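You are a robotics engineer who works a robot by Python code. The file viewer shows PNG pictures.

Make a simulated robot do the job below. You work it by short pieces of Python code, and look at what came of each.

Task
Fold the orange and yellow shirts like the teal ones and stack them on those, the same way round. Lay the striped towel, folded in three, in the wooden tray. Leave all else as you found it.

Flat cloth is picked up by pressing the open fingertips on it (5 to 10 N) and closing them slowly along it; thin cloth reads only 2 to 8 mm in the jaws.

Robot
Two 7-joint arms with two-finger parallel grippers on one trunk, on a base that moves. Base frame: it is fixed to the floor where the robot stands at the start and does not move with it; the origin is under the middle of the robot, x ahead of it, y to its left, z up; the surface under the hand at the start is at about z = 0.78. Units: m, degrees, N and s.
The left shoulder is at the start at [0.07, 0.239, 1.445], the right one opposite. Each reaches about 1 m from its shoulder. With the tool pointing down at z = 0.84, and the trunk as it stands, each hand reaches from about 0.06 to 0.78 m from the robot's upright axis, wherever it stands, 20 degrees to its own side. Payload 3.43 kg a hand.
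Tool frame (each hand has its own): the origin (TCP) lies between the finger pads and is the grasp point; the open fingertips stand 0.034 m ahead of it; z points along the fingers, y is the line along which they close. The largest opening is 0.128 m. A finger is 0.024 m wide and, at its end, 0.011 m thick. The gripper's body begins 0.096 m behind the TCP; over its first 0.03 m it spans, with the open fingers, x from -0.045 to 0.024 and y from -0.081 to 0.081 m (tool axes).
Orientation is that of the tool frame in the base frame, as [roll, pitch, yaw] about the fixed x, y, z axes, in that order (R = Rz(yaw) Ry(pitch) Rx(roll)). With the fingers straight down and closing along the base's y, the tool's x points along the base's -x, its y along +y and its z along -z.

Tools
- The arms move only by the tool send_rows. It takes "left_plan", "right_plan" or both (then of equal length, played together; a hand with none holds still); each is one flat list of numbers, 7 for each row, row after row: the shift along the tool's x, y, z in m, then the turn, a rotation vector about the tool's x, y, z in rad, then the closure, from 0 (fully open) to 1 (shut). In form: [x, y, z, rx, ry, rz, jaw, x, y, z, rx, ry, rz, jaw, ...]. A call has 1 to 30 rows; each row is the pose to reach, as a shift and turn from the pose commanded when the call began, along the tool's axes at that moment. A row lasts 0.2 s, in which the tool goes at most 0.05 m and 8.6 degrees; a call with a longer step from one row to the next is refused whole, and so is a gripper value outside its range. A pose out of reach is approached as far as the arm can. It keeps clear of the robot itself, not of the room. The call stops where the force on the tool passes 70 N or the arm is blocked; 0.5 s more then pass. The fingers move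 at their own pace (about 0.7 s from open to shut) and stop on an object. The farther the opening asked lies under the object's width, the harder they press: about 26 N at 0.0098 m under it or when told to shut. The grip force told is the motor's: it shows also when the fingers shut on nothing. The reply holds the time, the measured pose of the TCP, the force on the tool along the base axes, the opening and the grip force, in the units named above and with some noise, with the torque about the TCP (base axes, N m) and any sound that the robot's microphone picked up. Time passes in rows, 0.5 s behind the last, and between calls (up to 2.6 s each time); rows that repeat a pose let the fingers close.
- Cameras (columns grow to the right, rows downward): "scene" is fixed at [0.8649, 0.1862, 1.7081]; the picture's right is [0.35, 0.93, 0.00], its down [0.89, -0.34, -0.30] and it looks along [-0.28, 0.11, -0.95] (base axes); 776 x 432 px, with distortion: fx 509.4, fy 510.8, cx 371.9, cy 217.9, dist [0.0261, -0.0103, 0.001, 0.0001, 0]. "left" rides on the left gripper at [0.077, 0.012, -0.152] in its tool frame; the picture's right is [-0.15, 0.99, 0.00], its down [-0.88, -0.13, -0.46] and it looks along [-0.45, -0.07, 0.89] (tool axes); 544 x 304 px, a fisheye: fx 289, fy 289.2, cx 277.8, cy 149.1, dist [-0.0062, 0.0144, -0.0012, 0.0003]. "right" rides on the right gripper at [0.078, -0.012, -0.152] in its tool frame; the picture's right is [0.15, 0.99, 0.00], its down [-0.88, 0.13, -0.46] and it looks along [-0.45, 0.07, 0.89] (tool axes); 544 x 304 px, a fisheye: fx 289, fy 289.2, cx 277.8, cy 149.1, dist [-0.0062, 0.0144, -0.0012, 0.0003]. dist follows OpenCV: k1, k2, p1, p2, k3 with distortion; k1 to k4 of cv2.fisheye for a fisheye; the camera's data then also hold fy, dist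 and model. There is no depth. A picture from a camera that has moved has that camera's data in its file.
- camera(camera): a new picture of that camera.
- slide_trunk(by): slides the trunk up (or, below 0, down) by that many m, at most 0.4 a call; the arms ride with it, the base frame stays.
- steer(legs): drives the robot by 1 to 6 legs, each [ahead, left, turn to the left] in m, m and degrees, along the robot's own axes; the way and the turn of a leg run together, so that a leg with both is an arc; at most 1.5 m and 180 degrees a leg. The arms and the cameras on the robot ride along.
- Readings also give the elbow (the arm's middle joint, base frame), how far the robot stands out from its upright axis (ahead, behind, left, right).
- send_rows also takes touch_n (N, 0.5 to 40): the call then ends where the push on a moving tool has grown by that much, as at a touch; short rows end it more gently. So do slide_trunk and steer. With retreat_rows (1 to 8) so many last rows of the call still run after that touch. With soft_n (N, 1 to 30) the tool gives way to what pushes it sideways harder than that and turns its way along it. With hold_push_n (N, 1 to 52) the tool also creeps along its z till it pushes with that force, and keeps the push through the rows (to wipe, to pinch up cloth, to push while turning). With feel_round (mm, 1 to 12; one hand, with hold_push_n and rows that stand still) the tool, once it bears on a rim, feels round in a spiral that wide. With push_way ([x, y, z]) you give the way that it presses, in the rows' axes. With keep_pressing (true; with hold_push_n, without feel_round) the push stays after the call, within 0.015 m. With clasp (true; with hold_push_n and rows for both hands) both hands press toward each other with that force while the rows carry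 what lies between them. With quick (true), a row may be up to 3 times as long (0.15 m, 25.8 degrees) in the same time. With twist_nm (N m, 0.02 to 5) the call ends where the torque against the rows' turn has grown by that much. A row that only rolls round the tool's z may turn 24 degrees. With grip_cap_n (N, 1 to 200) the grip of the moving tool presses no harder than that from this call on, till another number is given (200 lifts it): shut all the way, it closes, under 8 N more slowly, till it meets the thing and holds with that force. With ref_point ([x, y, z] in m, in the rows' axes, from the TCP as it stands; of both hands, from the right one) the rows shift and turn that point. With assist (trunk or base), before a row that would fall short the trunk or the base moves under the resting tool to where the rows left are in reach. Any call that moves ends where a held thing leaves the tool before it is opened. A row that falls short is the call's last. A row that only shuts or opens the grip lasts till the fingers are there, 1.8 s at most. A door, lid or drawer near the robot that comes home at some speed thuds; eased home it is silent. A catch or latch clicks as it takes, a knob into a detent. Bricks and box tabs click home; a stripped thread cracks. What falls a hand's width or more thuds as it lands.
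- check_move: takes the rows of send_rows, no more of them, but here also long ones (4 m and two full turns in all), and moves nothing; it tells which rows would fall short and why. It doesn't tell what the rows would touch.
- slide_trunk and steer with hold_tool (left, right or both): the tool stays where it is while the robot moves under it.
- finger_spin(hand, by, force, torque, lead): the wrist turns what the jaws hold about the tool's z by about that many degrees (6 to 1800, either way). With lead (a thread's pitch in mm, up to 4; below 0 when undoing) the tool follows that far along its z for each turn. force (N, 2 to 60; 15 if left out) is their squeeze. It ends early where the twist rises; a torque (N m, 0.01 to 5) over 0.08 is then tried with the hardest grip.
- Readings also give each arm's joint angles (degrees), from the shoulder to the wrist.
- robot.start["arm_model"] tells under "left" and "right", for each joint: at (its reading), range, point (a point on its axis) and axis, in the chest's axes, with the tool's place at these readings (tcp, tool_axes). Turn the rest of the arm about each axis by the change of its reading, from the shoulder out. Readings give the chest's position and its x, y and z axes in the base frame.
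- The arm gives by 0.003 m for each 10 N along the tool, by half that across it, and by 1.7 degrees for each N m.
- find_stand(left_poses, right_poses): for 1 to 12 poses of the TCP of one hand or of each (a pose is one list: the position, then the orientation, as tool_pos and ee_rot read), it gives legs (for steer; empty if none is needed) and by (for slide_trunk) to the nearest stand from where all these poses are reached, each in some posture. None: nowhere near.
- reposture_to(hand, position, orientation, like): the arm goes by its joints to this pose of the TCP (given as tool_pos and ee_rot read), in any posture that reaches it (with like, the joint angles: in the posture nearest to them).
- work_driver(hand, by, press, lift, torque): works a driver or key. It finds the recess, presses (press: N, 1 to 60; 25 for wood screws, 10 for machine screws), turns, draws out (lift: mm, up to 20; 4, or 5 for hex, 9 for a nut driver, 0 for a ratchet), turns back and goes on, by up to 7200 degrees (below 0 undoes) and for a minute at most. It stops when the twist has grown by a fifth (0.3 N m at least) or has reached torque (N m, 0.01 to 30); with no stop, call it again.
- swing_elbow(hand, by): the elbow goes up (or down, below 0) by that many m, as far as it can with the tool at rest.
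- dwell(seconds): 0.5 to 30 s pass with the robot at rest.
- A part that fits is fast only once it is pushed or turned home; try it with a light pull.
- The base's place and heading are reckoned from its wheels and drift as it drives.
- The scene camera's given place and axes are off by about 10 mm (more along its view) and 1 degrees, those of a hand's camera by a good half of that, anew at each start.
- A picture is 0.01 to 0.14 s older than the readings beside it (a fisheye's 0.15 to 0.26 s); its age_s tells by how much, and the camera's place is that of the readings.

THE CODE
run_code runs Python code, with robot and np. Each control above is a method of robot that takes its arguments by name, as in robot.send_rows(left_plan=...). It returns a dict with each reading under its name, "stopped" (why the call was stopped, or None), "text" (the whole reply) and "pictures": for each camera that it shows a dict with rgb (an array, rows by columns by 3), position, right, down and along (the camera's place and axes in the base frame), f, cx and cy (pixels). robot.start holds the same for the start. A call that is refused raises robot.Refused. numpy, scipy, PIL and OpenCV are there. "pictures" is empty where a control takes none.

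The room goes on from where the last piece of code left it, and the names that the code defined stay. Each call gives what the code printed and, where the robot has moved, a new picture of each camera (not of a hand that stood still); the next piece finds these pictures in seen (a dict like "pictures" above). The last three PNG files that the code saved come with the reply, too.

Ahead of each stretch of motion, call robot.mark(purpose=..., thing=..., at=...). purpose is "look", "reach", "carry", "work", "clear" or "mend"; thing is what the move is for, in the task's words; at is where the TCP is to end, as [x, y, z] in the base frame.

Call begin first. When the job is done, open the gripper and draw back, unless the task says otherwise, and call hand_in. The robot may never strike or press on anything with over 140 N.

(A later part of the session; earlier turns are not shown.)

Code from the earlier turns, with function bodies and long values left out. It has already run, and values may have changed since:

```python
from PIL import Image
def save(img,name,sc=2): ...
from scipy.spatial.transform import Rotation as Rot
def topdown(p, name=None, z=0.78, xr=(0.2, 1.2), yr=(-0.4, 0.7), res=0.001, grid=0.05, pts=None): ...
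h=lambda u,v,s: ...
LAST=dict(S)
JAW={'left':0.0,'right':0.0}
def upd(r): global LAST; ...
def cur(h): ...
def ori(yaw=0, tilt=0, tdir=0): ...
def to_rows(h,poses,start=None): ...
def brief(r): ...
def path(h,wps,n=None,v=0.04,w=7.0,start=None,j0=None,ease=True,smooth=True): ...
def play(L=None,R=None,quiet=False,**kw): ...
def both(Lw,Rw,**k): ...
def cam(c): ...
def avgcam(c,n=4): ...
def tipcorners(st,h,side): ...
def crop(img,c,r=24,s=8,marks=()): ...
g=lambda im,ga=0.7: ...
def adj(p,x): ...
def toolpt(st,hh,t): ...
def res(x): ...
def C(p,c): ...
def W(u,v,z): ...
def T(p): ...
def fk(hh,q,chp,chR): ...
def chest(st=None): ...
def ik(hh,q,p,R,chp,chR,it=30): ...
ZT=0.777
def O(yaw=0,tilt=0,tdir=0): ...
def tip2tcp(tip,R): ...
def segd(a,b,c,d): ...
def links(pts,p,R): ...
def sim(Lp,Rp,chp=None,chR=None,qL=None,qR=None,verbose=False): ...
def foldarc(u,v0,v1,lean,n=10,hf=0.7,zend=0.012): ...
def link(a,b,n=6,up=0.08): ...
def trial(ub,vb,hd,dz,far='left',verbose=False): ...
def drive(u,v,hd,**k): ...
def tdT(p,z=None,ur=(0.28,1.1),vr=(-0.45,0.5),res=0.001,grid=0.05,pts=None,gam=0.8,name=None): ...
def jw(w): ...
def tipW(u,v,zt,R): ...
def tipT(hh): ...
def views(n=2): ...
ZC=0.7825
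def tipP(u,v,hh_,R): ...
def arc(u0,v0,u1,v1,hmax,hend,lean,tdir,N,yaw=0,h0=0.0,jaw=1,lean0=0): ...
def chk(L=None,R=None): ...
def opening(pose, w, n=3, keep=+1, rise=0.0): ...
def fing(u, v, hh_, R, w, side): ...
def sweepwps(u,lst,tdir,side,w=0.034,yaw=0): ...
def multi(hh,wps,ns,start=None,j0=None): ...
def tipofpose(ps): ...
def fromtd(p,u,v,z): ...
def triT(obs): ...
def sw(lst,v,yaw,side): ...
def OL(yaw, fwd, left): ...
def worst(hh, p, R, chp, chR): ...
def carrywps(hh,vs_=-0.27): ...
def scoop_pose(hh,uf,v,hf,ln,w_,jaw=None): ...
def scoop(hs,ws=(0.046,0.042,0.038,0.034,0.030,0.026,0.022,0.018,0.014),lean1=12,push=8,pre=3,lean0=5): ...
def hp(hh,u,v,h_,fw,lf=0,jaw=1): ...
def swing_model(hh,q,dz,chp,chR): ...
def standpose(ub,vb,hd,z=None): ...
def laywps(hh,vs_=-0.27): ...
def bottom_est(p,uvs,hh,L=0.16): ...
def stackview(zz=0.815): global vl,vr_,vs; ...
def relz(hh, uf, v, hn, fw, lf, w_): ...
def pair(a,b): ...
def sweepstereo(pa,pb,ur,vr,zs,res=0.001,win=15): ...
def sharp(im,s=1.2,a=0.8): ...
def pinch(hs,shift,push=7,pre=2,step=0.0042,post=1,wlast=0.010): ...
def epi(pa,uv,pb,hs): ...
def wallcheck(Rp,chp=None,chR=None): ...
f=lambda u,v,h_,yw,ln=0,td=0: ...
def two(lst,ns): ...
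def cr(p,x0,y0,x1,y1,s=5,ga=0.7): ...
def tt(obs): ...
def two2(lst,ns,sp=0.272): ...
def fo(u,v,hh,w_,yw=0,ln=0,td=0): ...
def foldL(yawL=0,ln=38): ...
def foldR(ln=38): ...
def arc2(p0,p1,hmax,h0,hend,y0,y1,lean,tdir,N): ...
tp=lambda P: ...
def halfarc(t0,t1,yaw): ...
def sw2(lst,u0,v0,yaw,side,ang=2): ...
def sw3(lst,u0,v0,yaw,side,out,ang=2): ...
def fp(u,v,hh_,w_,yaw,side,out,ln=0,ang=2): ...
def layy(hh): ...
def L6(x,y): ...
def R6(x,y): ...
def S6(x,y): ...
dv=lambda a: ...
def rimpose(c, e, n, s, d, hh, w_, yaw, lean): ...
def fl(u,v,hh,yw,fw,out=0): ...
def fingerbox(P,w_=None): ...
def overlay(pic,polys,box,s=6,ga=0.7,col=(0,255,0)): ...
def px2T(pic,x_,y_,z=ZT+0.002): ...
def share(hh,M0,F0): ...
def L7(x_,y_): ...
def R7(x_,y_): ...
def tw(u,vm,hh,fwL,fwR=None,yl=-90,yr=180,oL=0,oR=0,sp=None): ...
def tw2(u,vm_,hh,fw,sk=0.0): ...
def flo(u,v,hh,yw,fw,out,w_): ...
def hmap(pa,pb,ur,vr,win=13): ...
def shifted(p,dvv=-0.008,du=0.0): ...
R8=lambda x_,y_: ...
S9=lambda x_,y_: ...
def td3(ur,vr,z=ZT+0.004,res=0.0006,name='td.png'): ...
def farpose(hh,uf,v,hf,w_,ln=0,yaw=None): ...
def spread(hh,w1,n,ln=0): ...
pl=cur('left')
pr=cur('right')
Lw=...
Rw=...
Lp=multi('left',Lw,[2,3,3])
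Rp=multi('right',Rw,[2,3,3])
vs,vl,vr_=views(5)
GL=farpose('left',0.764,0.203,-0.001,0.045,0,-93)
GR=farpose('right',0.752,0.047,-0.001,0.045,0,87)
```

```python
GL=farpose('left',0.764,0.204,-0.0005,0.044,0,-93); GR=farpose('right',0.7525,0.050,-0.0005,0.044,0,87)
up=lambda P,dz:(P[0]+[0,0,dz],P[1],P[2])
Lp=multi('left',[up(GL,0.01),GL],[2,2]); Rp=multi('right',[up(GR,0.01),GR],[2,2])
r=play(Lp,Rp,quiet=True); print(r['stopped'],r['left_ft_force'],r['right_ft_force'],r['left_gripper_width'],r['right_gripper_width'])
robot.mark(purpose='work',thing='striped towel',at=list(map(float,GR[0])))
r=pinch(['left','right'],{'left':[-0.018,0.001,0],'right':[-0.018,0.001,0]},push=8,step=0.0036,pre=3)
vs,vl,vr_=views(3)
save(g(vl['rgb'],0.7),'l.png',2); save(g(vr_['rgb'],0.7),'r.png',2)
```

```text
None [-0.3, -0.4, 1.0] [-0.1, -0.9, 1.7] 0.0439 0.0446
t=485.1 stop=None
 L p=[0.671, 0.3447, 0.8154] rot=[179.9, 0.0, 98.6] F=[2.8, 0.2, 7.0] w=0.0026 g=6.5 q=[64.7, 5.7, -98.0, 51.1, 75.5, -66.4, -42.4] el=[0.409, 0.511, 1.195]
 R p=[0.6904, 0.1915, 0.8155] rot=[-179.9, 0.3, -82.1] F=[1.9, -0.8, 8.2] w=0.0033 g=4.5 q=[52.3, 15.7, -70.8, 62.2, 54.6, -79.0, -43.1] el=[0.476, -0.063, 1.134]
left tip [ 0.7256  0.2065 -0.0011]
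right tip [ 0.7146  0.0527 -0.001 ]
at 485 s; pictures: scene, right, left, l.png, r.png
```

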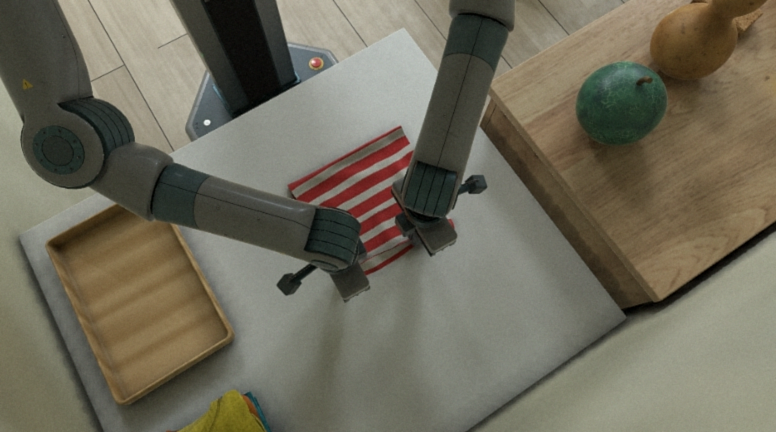

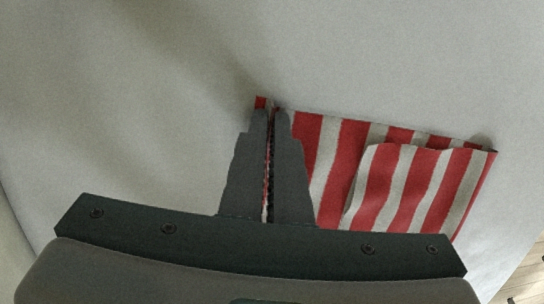

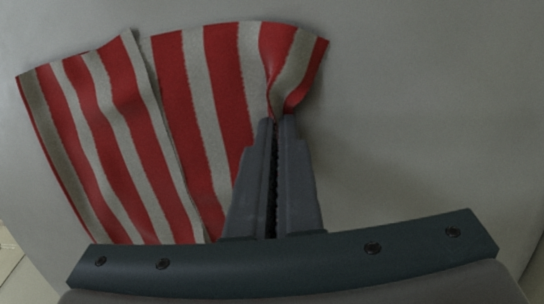

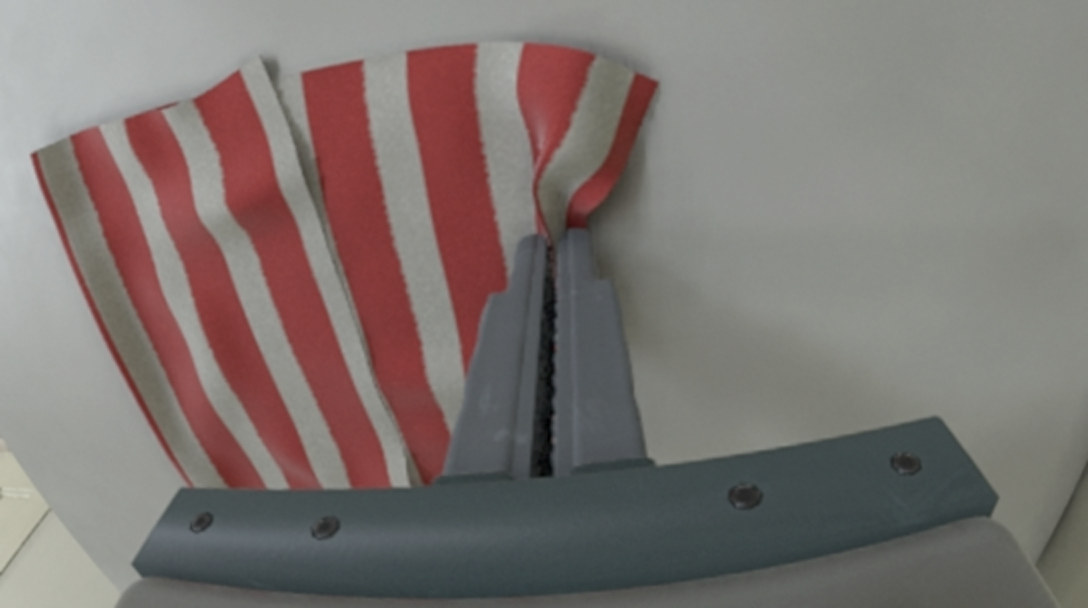

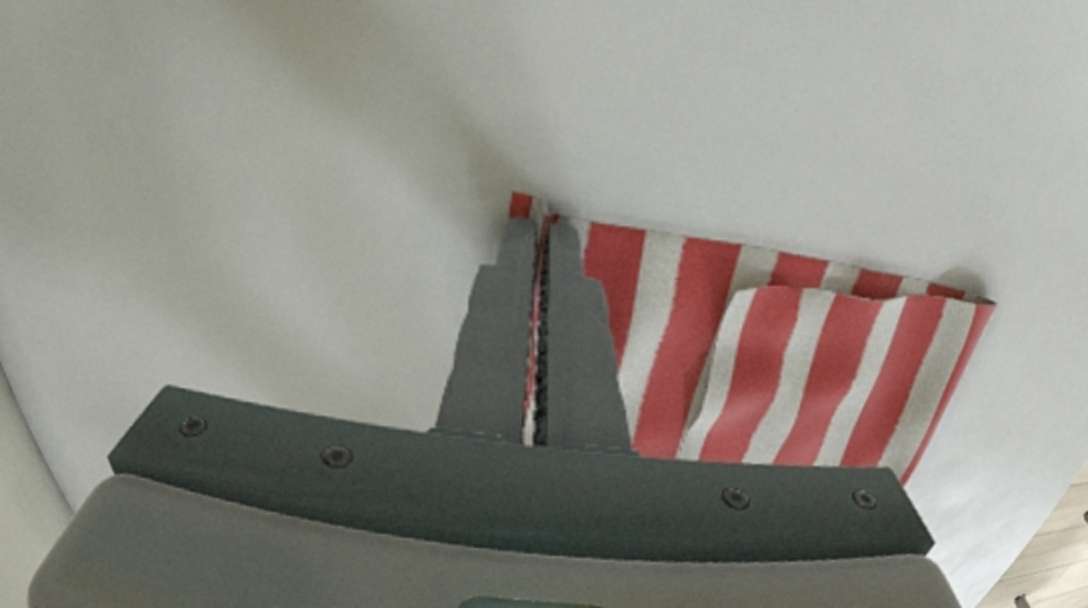

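```python
tl=tipT('left')-[0,0,ZC-ZT]; tr=tipT('right')-[0,0,ZC-ZT]
prof=[(-0.010,0.018,4),(-0.030,0.046,12),(-0.072,0.068,26),(-0.120,0.050,39),(-0.146,0.017,46)]
def fw_(t0,yw,du,hh,ln): 
    R=O(yw,ln,-3); return (tipP(t0[0]+du,t0[1]-du*0.07,hh,R),R,1)
ns=[2,2,3,3,3]
Lp=multi('left',[fw_(tl,-93,*q_) for q_ in prof],ns); Rp=multi('right',[fw_(tr,87,*q_) for q_ in prof],ns)
o,q=sim(Lp,Rp); print(o,np.round(q['left']),np.round(q['right']),wallcheck(Rp).min())
txt=robot.check_move(left_plan=to_rows('left',Lp),right_plan=to_rows('right',Rp))['text']; print(txt)
if 'every row is in reach' in txt:
    robot.mark(purpose='work',thing='striped towel',at=list(map(float,Rp[-1][0])))
    r=play(Lp,Rp); print(T(r['right_elbow']))
    vs,vl,vr_=views(5)
    td3((0.46,0.74),(-0.01,0.33),z=ZT+0.01)
    Image.fromarray(cr(vs,270,110,450,280,6,0.7)).save('s.png')
    Image.fromarray(np.vstack([cr(vl,120,0,420,170,4),cr(vr_,120,30,420,200,4)])).save('l.png')
```

```text
{'eL': 0.0, 'eR': 0.0, 'gap': 0.054, 'wall': 0.112, 'back': 0.257, 'lim': 30.097, 'body': 0.169} [  54.   20. -116.  107.   -3.  -83.   23.] [ 31.  30. -88. 111. -13. -83.   2.] -0.26
every row is in reach
t=489.3 stop=None
 L p=[0.5012, 0.3229, 0.8195] rot=[134.0, 0.0, 98.1] F=[-0.2, 1.5, 0.0] w=0.0026 g=6.5 q=[52.8, 20.4, -115.3, 107.0, -3.4, -83.6, 21.7] el=[0.322, 0.607, 1.123]
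 R p=[0.5207, 0.1682, 0.8187] rot=[-133.9, -0.1, -81.7] F=[1.0, 1.8, 3.0] w=0.0030 g=4.0 q=[30.6, 30.0, -87.2, 110.7, -14.4, -82.7, 2.0] el=[0.357, -0.188, 1.05]
[ 0.31324156 -0.25430833  1.05      ]
at 489 s; pictures: scene, right, left, td.png, s.png, l.png
```

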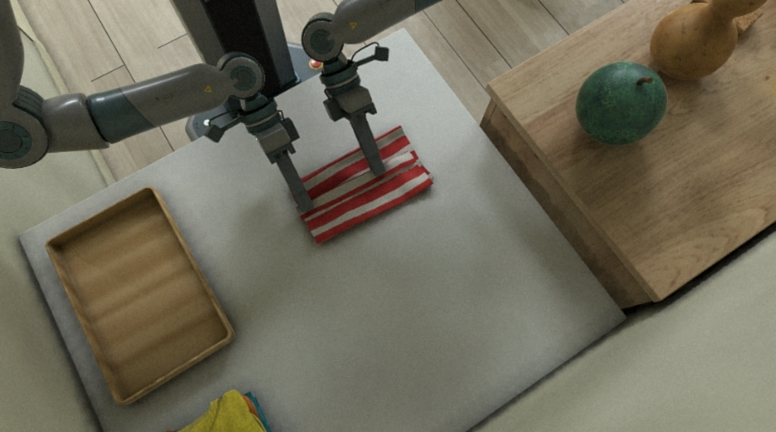

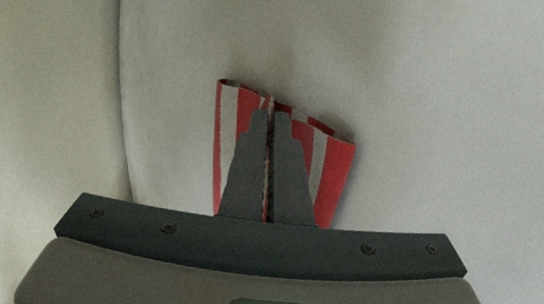

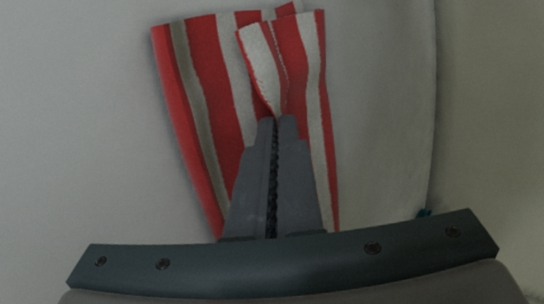

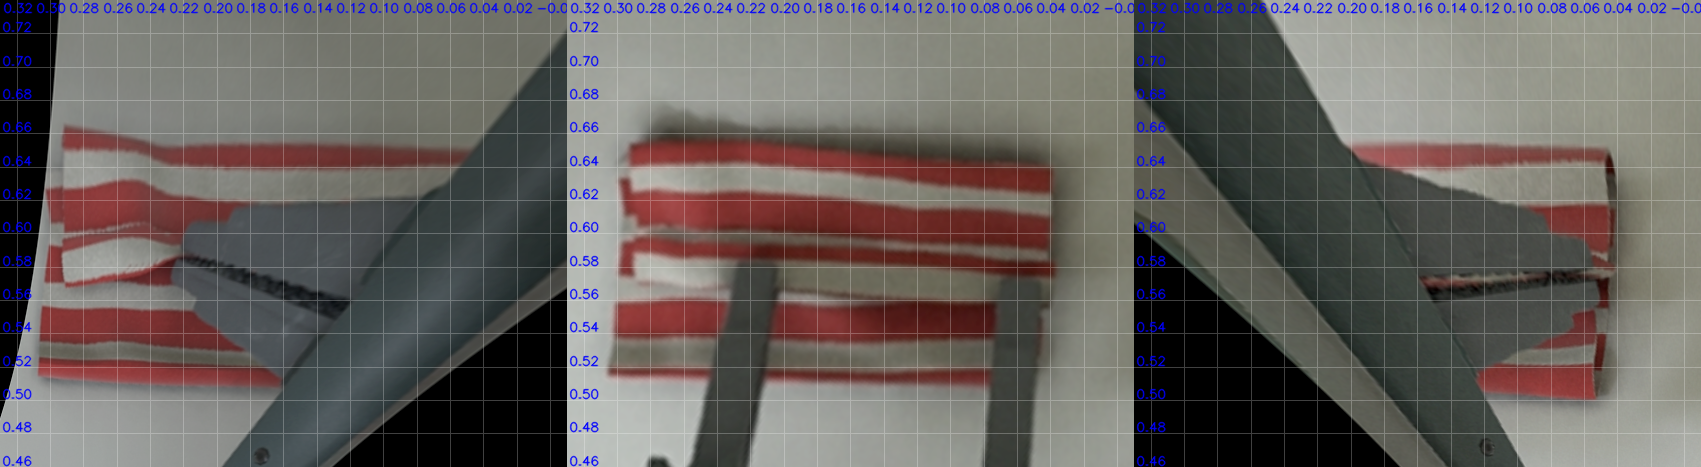

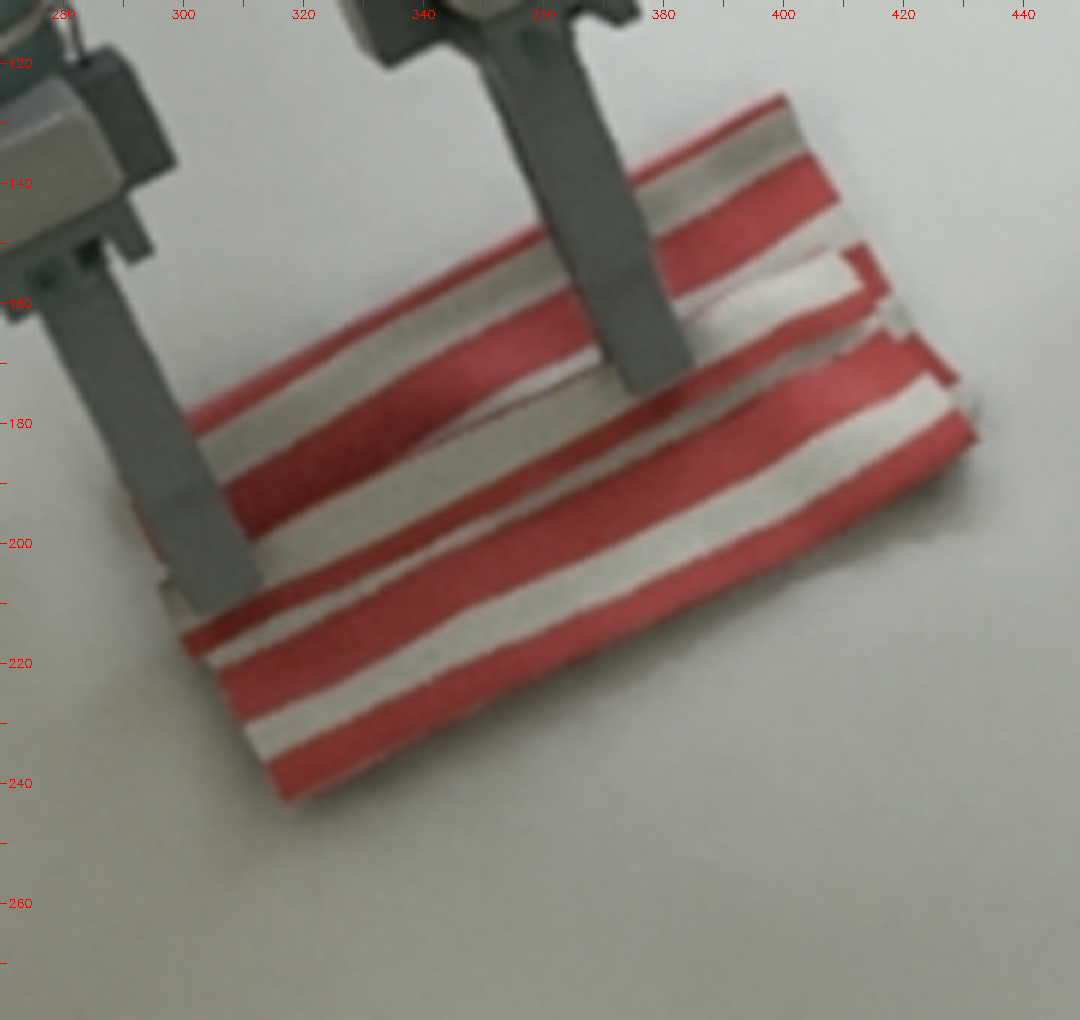

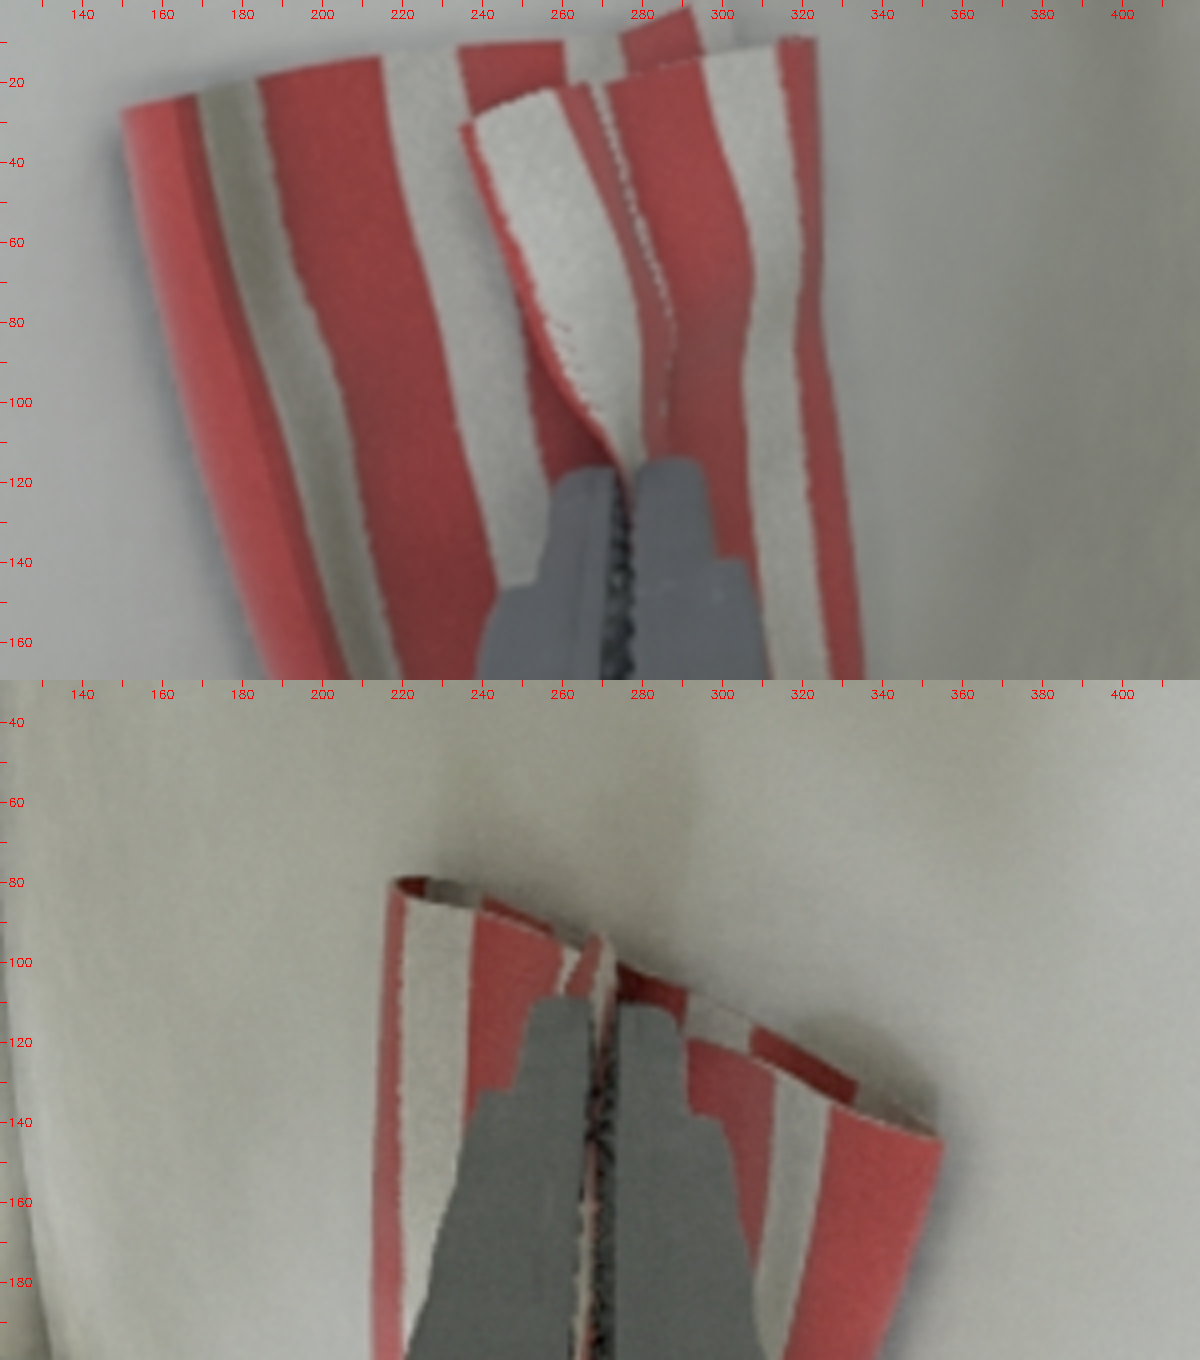

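```python
tl=tipT('left')-[0,0,ZC-ZT]; tr=tipT('right')-[0,0,ZC-ZT]; print(tl,tr)
def nearpose(hh,un,v,hn,w_,ln,yaw):
    side=-1 if hh=='left' else 1
    R=O(yaw,ln,-3); return (fing(un,v,hn,R,w_,side),R,jw(w_))
def relw(hh,t0,yw):
    u0,v0=t0[0]-0.008,t0[1]+0.007
    R=O(yw,46,-3)
    return [(tipP(u0,v0,0.016,R),R,1),nearpose(hh,u0-0.001,v0,0.015,0.022,46,yw),nearpose(hh,u0-0.003,v0,0.015,0.045,46,yw),
            nearpose(hh,u0-0.035,v0+0.002,0.021,0.048,40,yw),nearpose(hh,u0-0.068,v0+0.004,0.032,0.05,28,yw),nearpose(hh,u0-0.080,v0+0.005,0.05,0.055,8,yw)]
Lw=relw('left',tl,-93); Rw=relw('right',tr,87)
Lw[-1]=nearpose('left',0.503,0.245,0.055,0.055,6,-93); Rw[-1]=nearpose('right',0.495,0.10,0.055,0.055,6,87)
ns=[2,2,2,3,3,4]
Lp=multi('left',Lw,ns); Rp=multi('right',Rw,ns)
o,q=sim(Lp,Rp); print(o,np.round(q['left']),np.round(q['right']),wallcheck(Rp).min())
txt=robot.check_move(left_plan=to_rows('left',Lp),right_plan=to_rows('right',Rp))['text']; print(txt)
if 'every row is in reach' in txt:
    robot.mark(purpose='clear',thing='striped towel',at=list(map(float,Rp[-1][0])))
    r=play(Lp,Rp); print(T(r['right_elbow']))
    vs,vl,vr_=views(5)
    td3((0.46,0.74),(-0.01,0.33),z=ZT+0.01)
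    Image.fromarray(cr(vs,270,110,450,280,6,0.7)).save('s.png')
    Image.fromarray(np.vstack([cr(vl,200,0,500,230,3),cr(vr_,60,0,360,230,3)])).save('l.png')
```

```text
[0.57917449 0.21706701 0.01338162] [0.5680272  0.06158697 0.01262437]
{'eL': 0.0, 'eR': 0.0, 'gap': 0.045, 'wall': 0.114, 'back': 0.459, 'lim': 18.119, 'body': 0.16} [  66.   26. -104.  109.   54.  -75.   -1.] [ 41.  24. -72. 110.  40. -97. -13.] -0.258
every row is in reach
t=493.7 stop=None
 L p=[0.4687, 0.343, 0.8735] rot=[173.9, 0.1, 98.3] F=[0.2, 0.2, 0.3] w=0.0554 g=0.1 q=[65.3, 25.9, -104.1, 110.0, 53.2, -75.5, -0.6] el=[0.353, 0.651, 1.209]
 R p=[0.489, 0.1991, 0.8751] rot=[-174.3, 0.0, -81.6] F=[0.1, -0.9, 1.1] w=0.0548 g=0.0 q=[40.0, 24.5, -71.4, 110.9, 40.2, -97.7, -13.0] el=[0.417, -0.139, 1.081]
[ 0.3816798  -0.21801498  1.081     ]
at 494 s; pictures: scene, right, left, td.png, s.png, l.png
```

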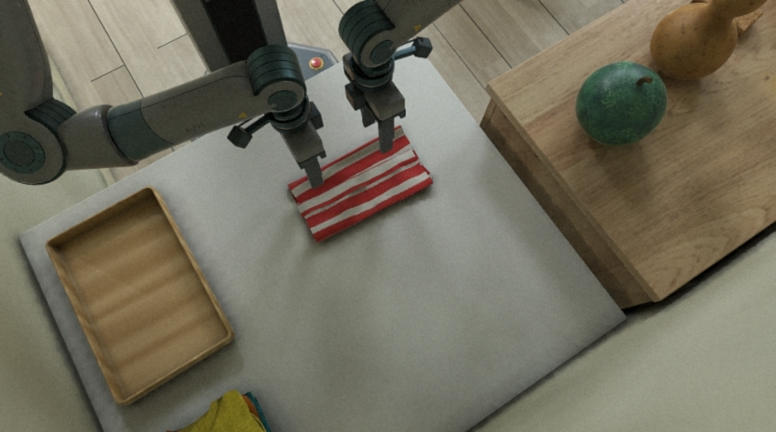

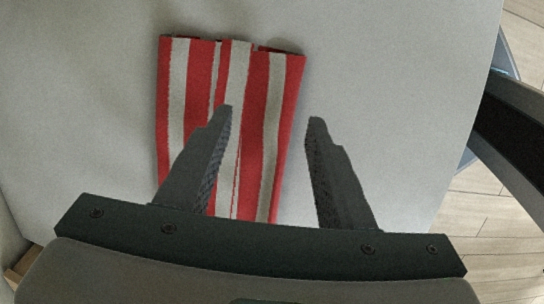

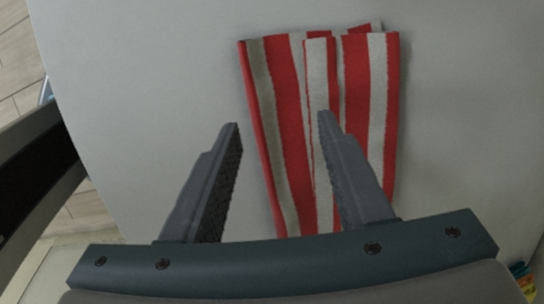

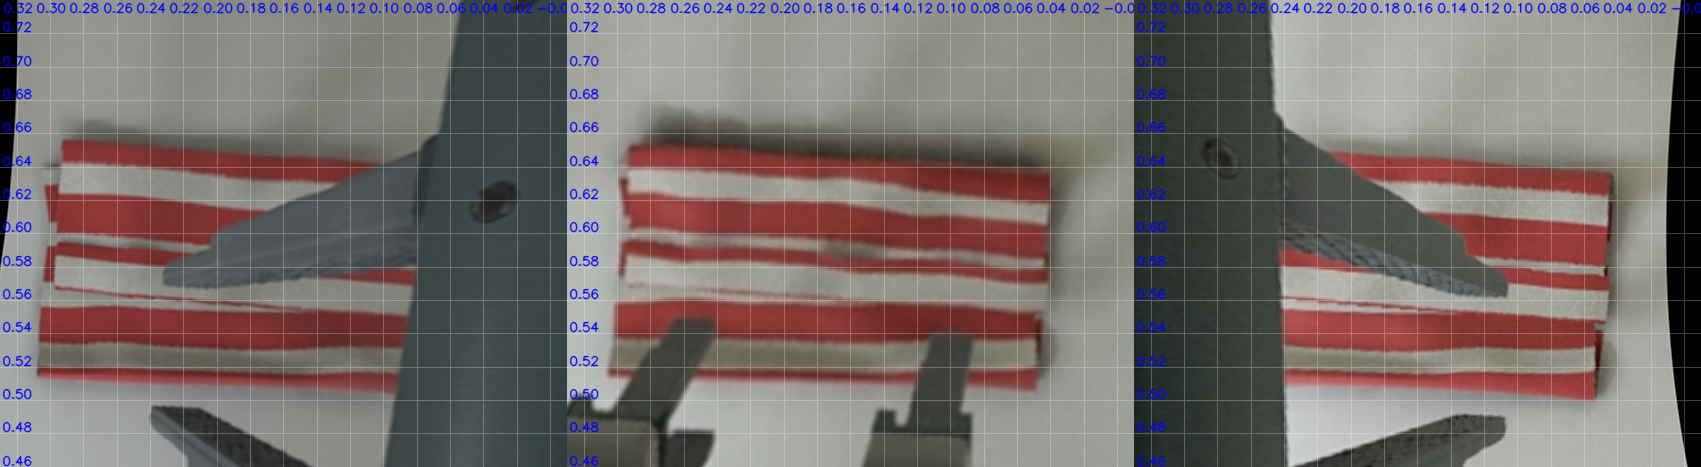

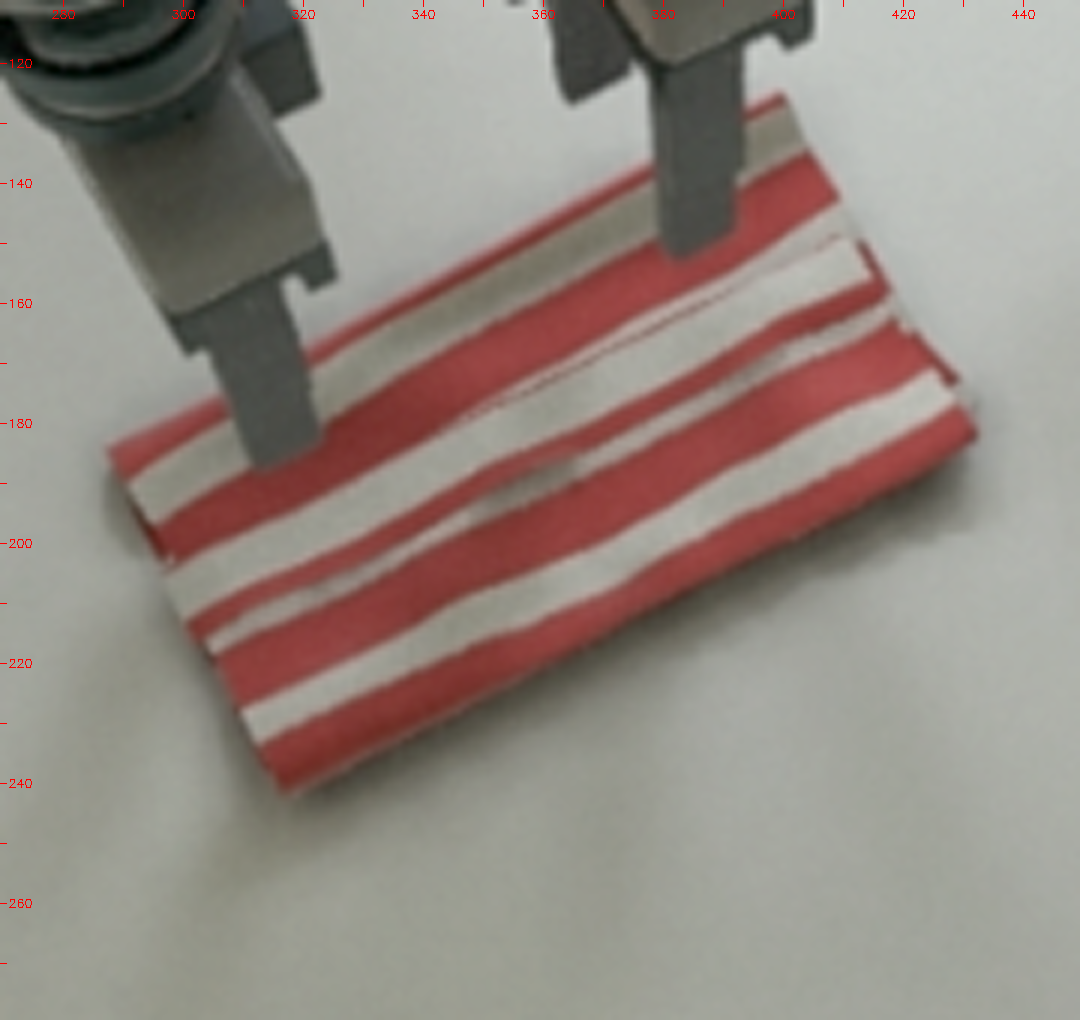

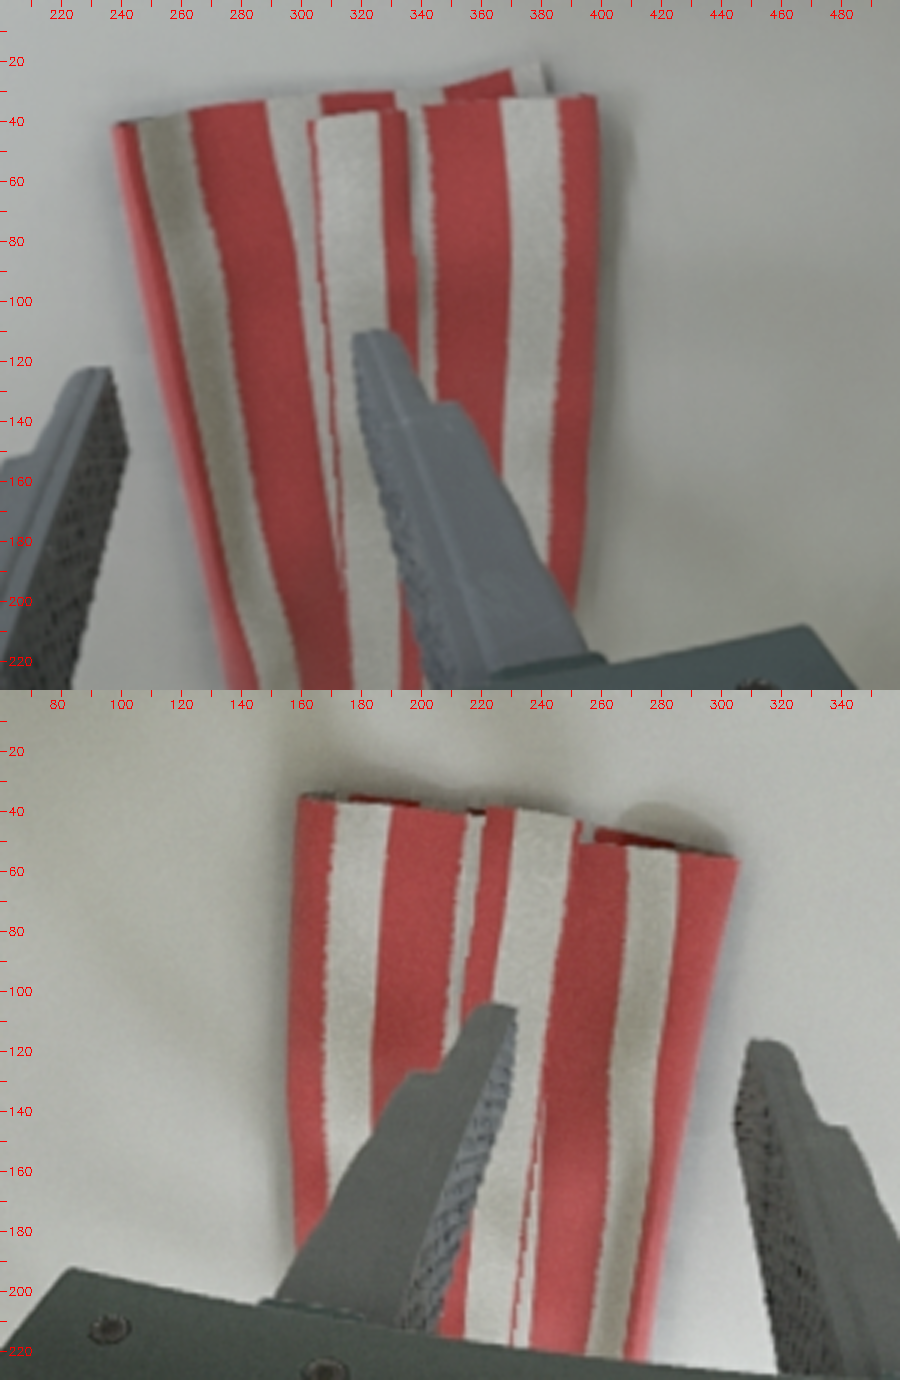

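```python
def hemw(hh,un,v,yw):
    N=lambda hn,w_:nearpose(hh,un,v,hn,w_,0,yw)
    return [N(0.025,0.094),N(0.003,0.094),N(0.003,0.075),N(0.005,0.052),N(0.008,0.028),N(0.028,0.028),N(0.05,0.056)]
Lw=hemw('left',0.508,0.245,-93); Rw=hemw('right',0.500,0.102,87)
ns=[3,3,3,3,3,2,2]
Lp=multi('left',Lw,ns); Rp=multi('right',Rw,ns)
o,q=sim(Lp,Rp); print(o,wallcheck(Rp).min())
txt=robot.check_move(left_plan=to_rows('left',Lp),right_plan=to_rows('right',Rp))['text']; print(txt)
if 'every row is in reach' in txt:
    robot.mark(purpose='mend',thing='striped towel',at=list(map(float,Rw[4][0])))
    r=play(Lp,Rp); print(T(r['right_elbow']))
    vs,vl,vr_=views(5)
    td3((0.46,0.74),(-0.01,0.33),z=ZT+0.01)
    Image.fromarray(cr(vs,270,110,450,280,6,0.7)).save('s.png')
    Image.fromarray(np.vstack([cr(vl,200,0,500,230,3),cr(vr_,60,0,360,230,3)])).save('l.png')
```

```text
{'eL': 0.0, 'eR': 0.0, 'gap': 0.043, 'wall': 0.159, 'back': 0.419, 'lim': 17.903, 'body': 0.262} -0.225
every row is in reach
t=498.1 stop=None
 L p=[0.4778, 0.3443, 0.8667] rot=[-179.8, 0.0, 98.3] F=[-0.1, -0.3, -0.4] w=0.0554 g=0.0 q=[65.7, 24.7, -102.8, 103.7, 62.0, -74.2, -7.5] el=[0.359, 0.643, 1.211]
 R p=[0.498, 0.2012, 0.866] rot=[179.9, 0.1, -81.5] F=[-0.3, -0.2, -0.1] w=0.0561 g=0.0 q=[40.8, 23.3, -69.7, 105.0, 46.2, -97.1, -16.9] el=[0.422, -0.13, 1.084]
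[ 0.38834639 -0.21016918  1.084     ]
at 498 s; pictures: scene, right, left, td.png, s.png, l.png
```

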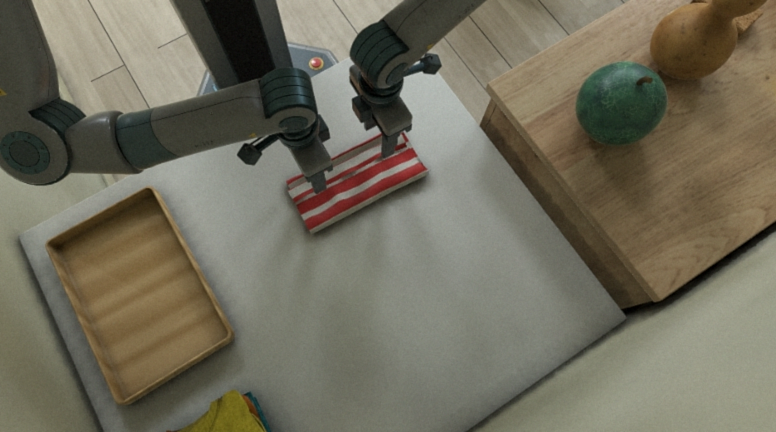

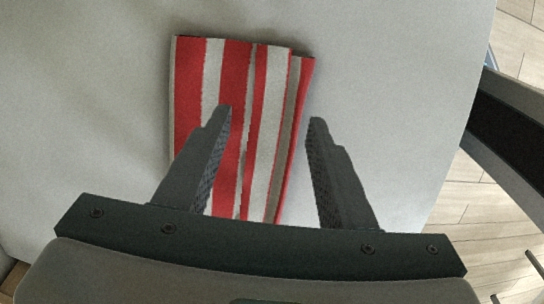

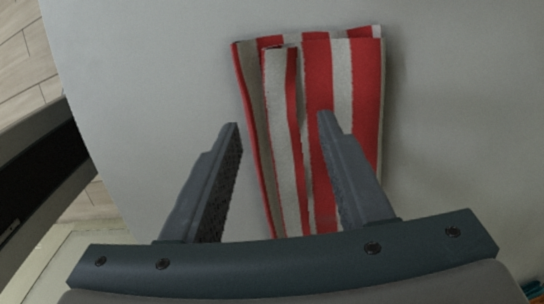

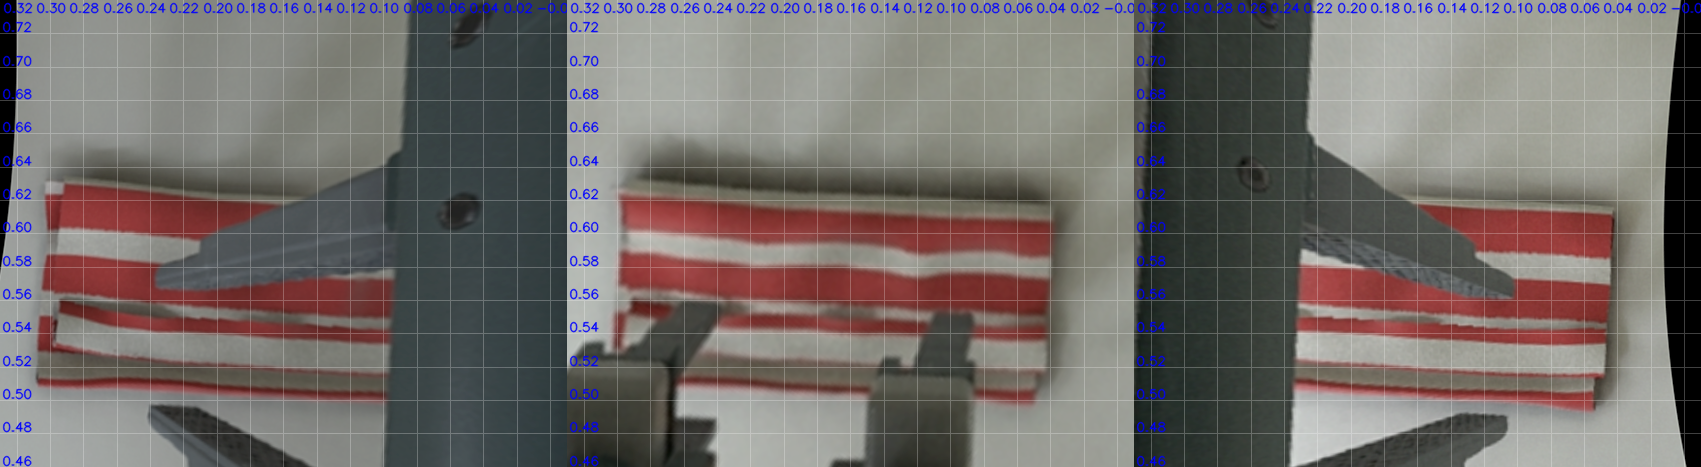

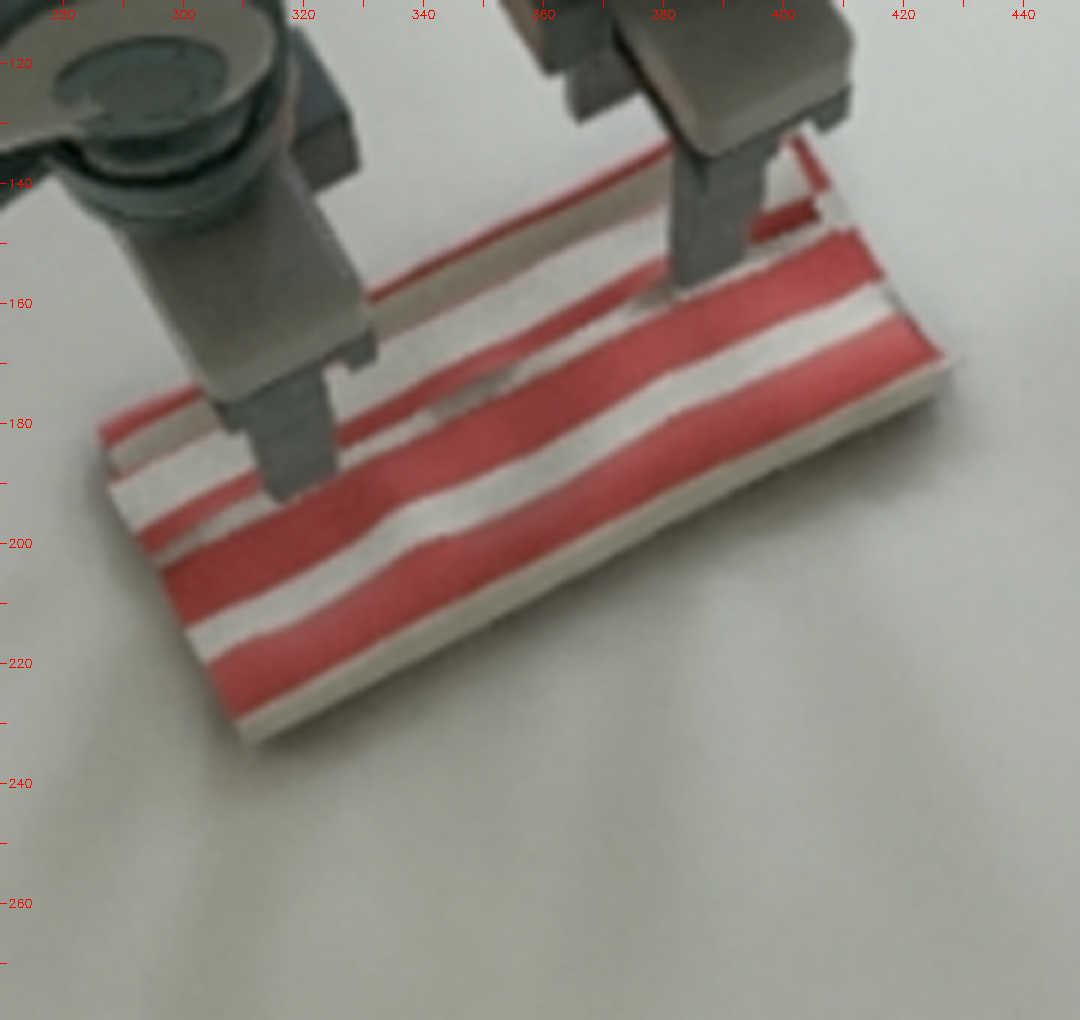

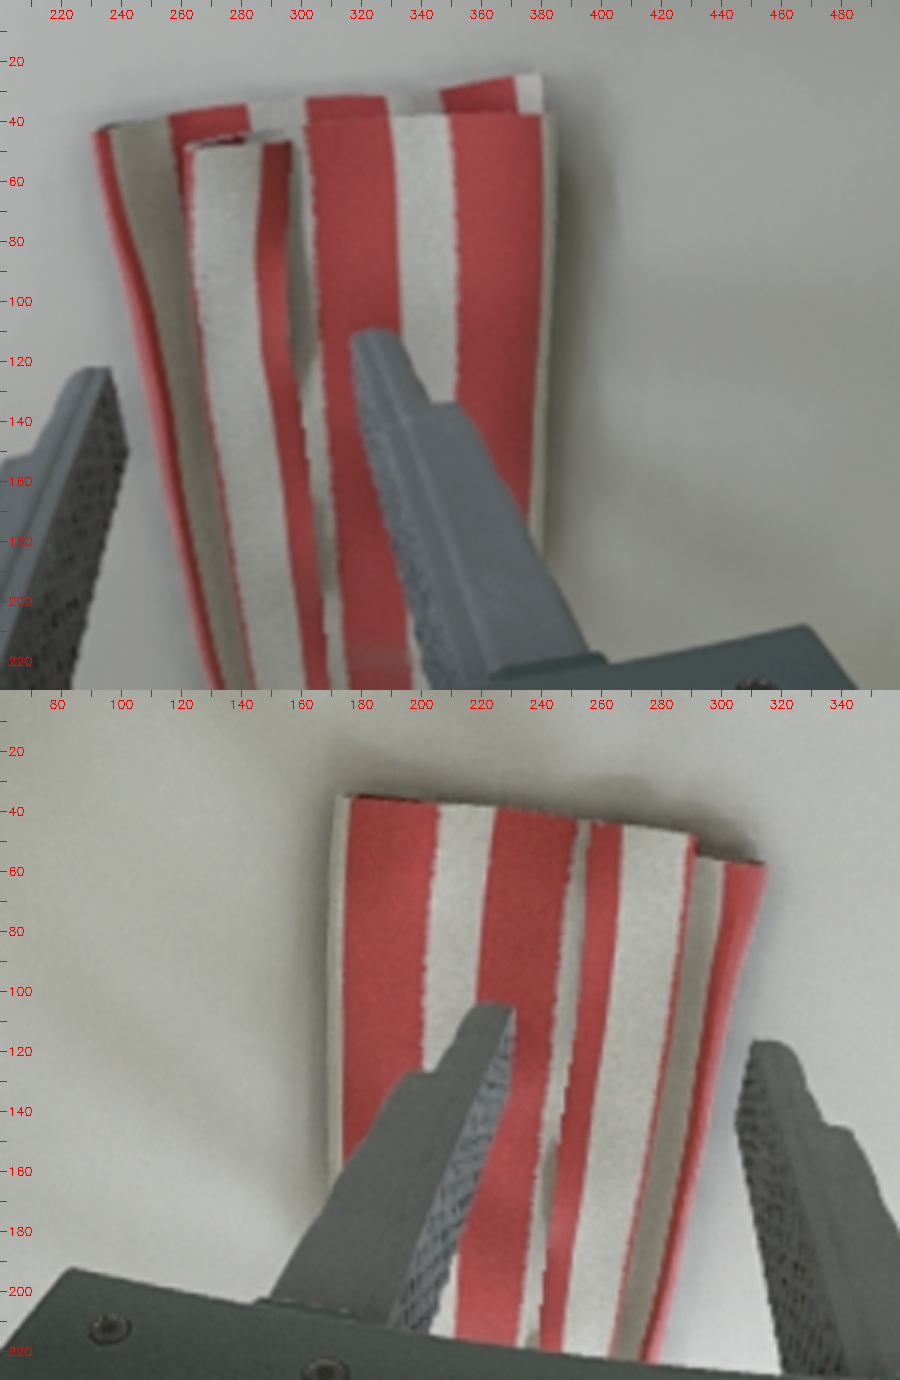

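```python
tdT(shifted(vs,-0.004),ZT+0.035,(0.32,0.76),(-0.43,-0.12),0.0005,0.02,name='td.png')
Image.fromarray(cr(vs,30,170,250,415,4,0.8)).save('s.png')
def trayhand(hh,u,v,h_,ln,jaw=1):
    R=O(-180 if hh=='left' else 0,ln,-90); return (tipP(u,v,h_,R),R,jaw)
uc=0.538; sp=0.165
for bu,bv,hd in ((0.044,0.172,-25),(0.044,0.172,-35),(0.044,0.172,-45),(0.09,0.15,-30),(0.09,0.15,-40),(0.09,0.15,-50)):
    cp,cR=standpose(bu,bv,hd)
    # hands as they would stand after the turn
    Rz=Rot.from_euler('z',hd,degrees=True); b0=W(0.044,0.172,0); b1=W(bu,bv,0)
    sL=flo(0.62,0.255,0.2,-93,10,0,0); sR=flo(0.61,0.09,0.2,87,10,0,0)
    o,q=sim(path('left',[sL],n=8),path('right',[sR],n=8))
    sL=(b1+Rz.apply(sL[0]-b0),Rz*sL[1]); sR=(b1+Rz.apply(sR[0]-b0),Rz*sR[1])
    wl=[trayhand('left',uc+sp/2,-0.335,0.16,18),trayhand('left',uc+sp/2,-0.29,0.08,28),trayhand('left',uc+sp/2,-0.235,0.02,38)]
    wr=[trayhand('right',uc-sp/2,-0.335,0.16,18),trayhand('right',uc-sp/2,-0.29,0.08,28),trayhand('right',uc-sp/2,-0.235,0.02,38)]
    Lp=multi('left',wl,[12,4,4],start=sL); Rp=multi('right',wr,[12,4,4],start=sR)
    o,q2=sim(Lp,Rp,cp,cR,q['left'],q['right']); wc=wallcheck(Rp,cp,cR)
    print((bu,bv,hd),T(sR[0]).round(2),o,np.round(q2['left']),np.round(q2['right']),wc.min(),wc[[0,11,19]])
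```

```text
TOO FAST left 0.0551 5.2
(0.044, 0.172, -25) [ 0.52 -0.14  1.02] {'eL': 0.0, 'eR': 0.0, 'gap': 0.04, 'wall': -0.041, 'back': 0.335, 'lim': 3.482, 'body': 0.276} [  57.    8.  -90.   58.   75.  -32. -108.] [  42.   19.  -81.   91.   18. -110.   43.] -0.453 [-0.408 -0.447 -0.317]
(0.044, 0.172, -35) [ 0.46 -0.22  1.02] {'eL': 0.0, 'eR': 0.0, 'gap': 0.049, 'wall': -0.021, 'back': 0.335, 'lim': 6.519, 'body': 0.263} [ 57.  21. -93.  70.  66. -28. -91.] [  43.    9.  -82.   83.   13. -108.   35.] -0.438 [-0.429 -0.421 -0.291]
(0.044, 0.172, -45) [ 0.38 -0.28  1.02] {'eL': 0.0, 'eR': 0.0, 'gap': 0.049, 'wall': -0.014, 'back': 0.335, 'lim': 8.238, 'body': 0.234} [ 56.  34. -94.  80.  55. -26. -75.] [  43.   -2.  -84.   74.   11. -103.   29.] -0.435 [-0.435 -0.388 -0.26 ]
(0.09, 0.15, -30) [ 0.53 -0.2   1.02] {'eL': 0.0, 'eR': 0.0, 'gap': 0.043, 'wall': -0.061, 'back': 0.322, 'lim': 3.057, 'body': 0.248} [ 57.  18. -97.  76.  56. -30. -80.] [  45.   16.  -91.   95.   22. -112.   50.] -0.474 [-0.443 -0.468 -0.333]
(0.09, 0.15, -40) [ 0.47 -0.27  1.02] {'eL': 0.0, 'eR': 0.0, 'gap': 0.051, 'wall': -0.041, 'back': 0.309, 'lim': 4.929, 'body': 0.234} [ 56.  31. -96.  85.  45. -30. -66.] [  43.    7.  -89.   88.   15. -110.   40.] -0.46 [-0.457 -0.442 -0.31 ]
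(0.09, 0.15, -50) [ 0.39 -0.33  1.02] {'eL': 0.0, 'eR': 0.0, 'gap': 0.054, 'wall': -0.034, 'back': 0.301, 'lim': 6.489, 'body': 0.209} [ 53.  43. -94.  93.  35. -30. -54.] [  42.   -2.  -90.   81.   11. -107.   32.] -0.458 [-0.458 -0.41  -0.281]
at 498 s; pictures: td.png, s.png
```

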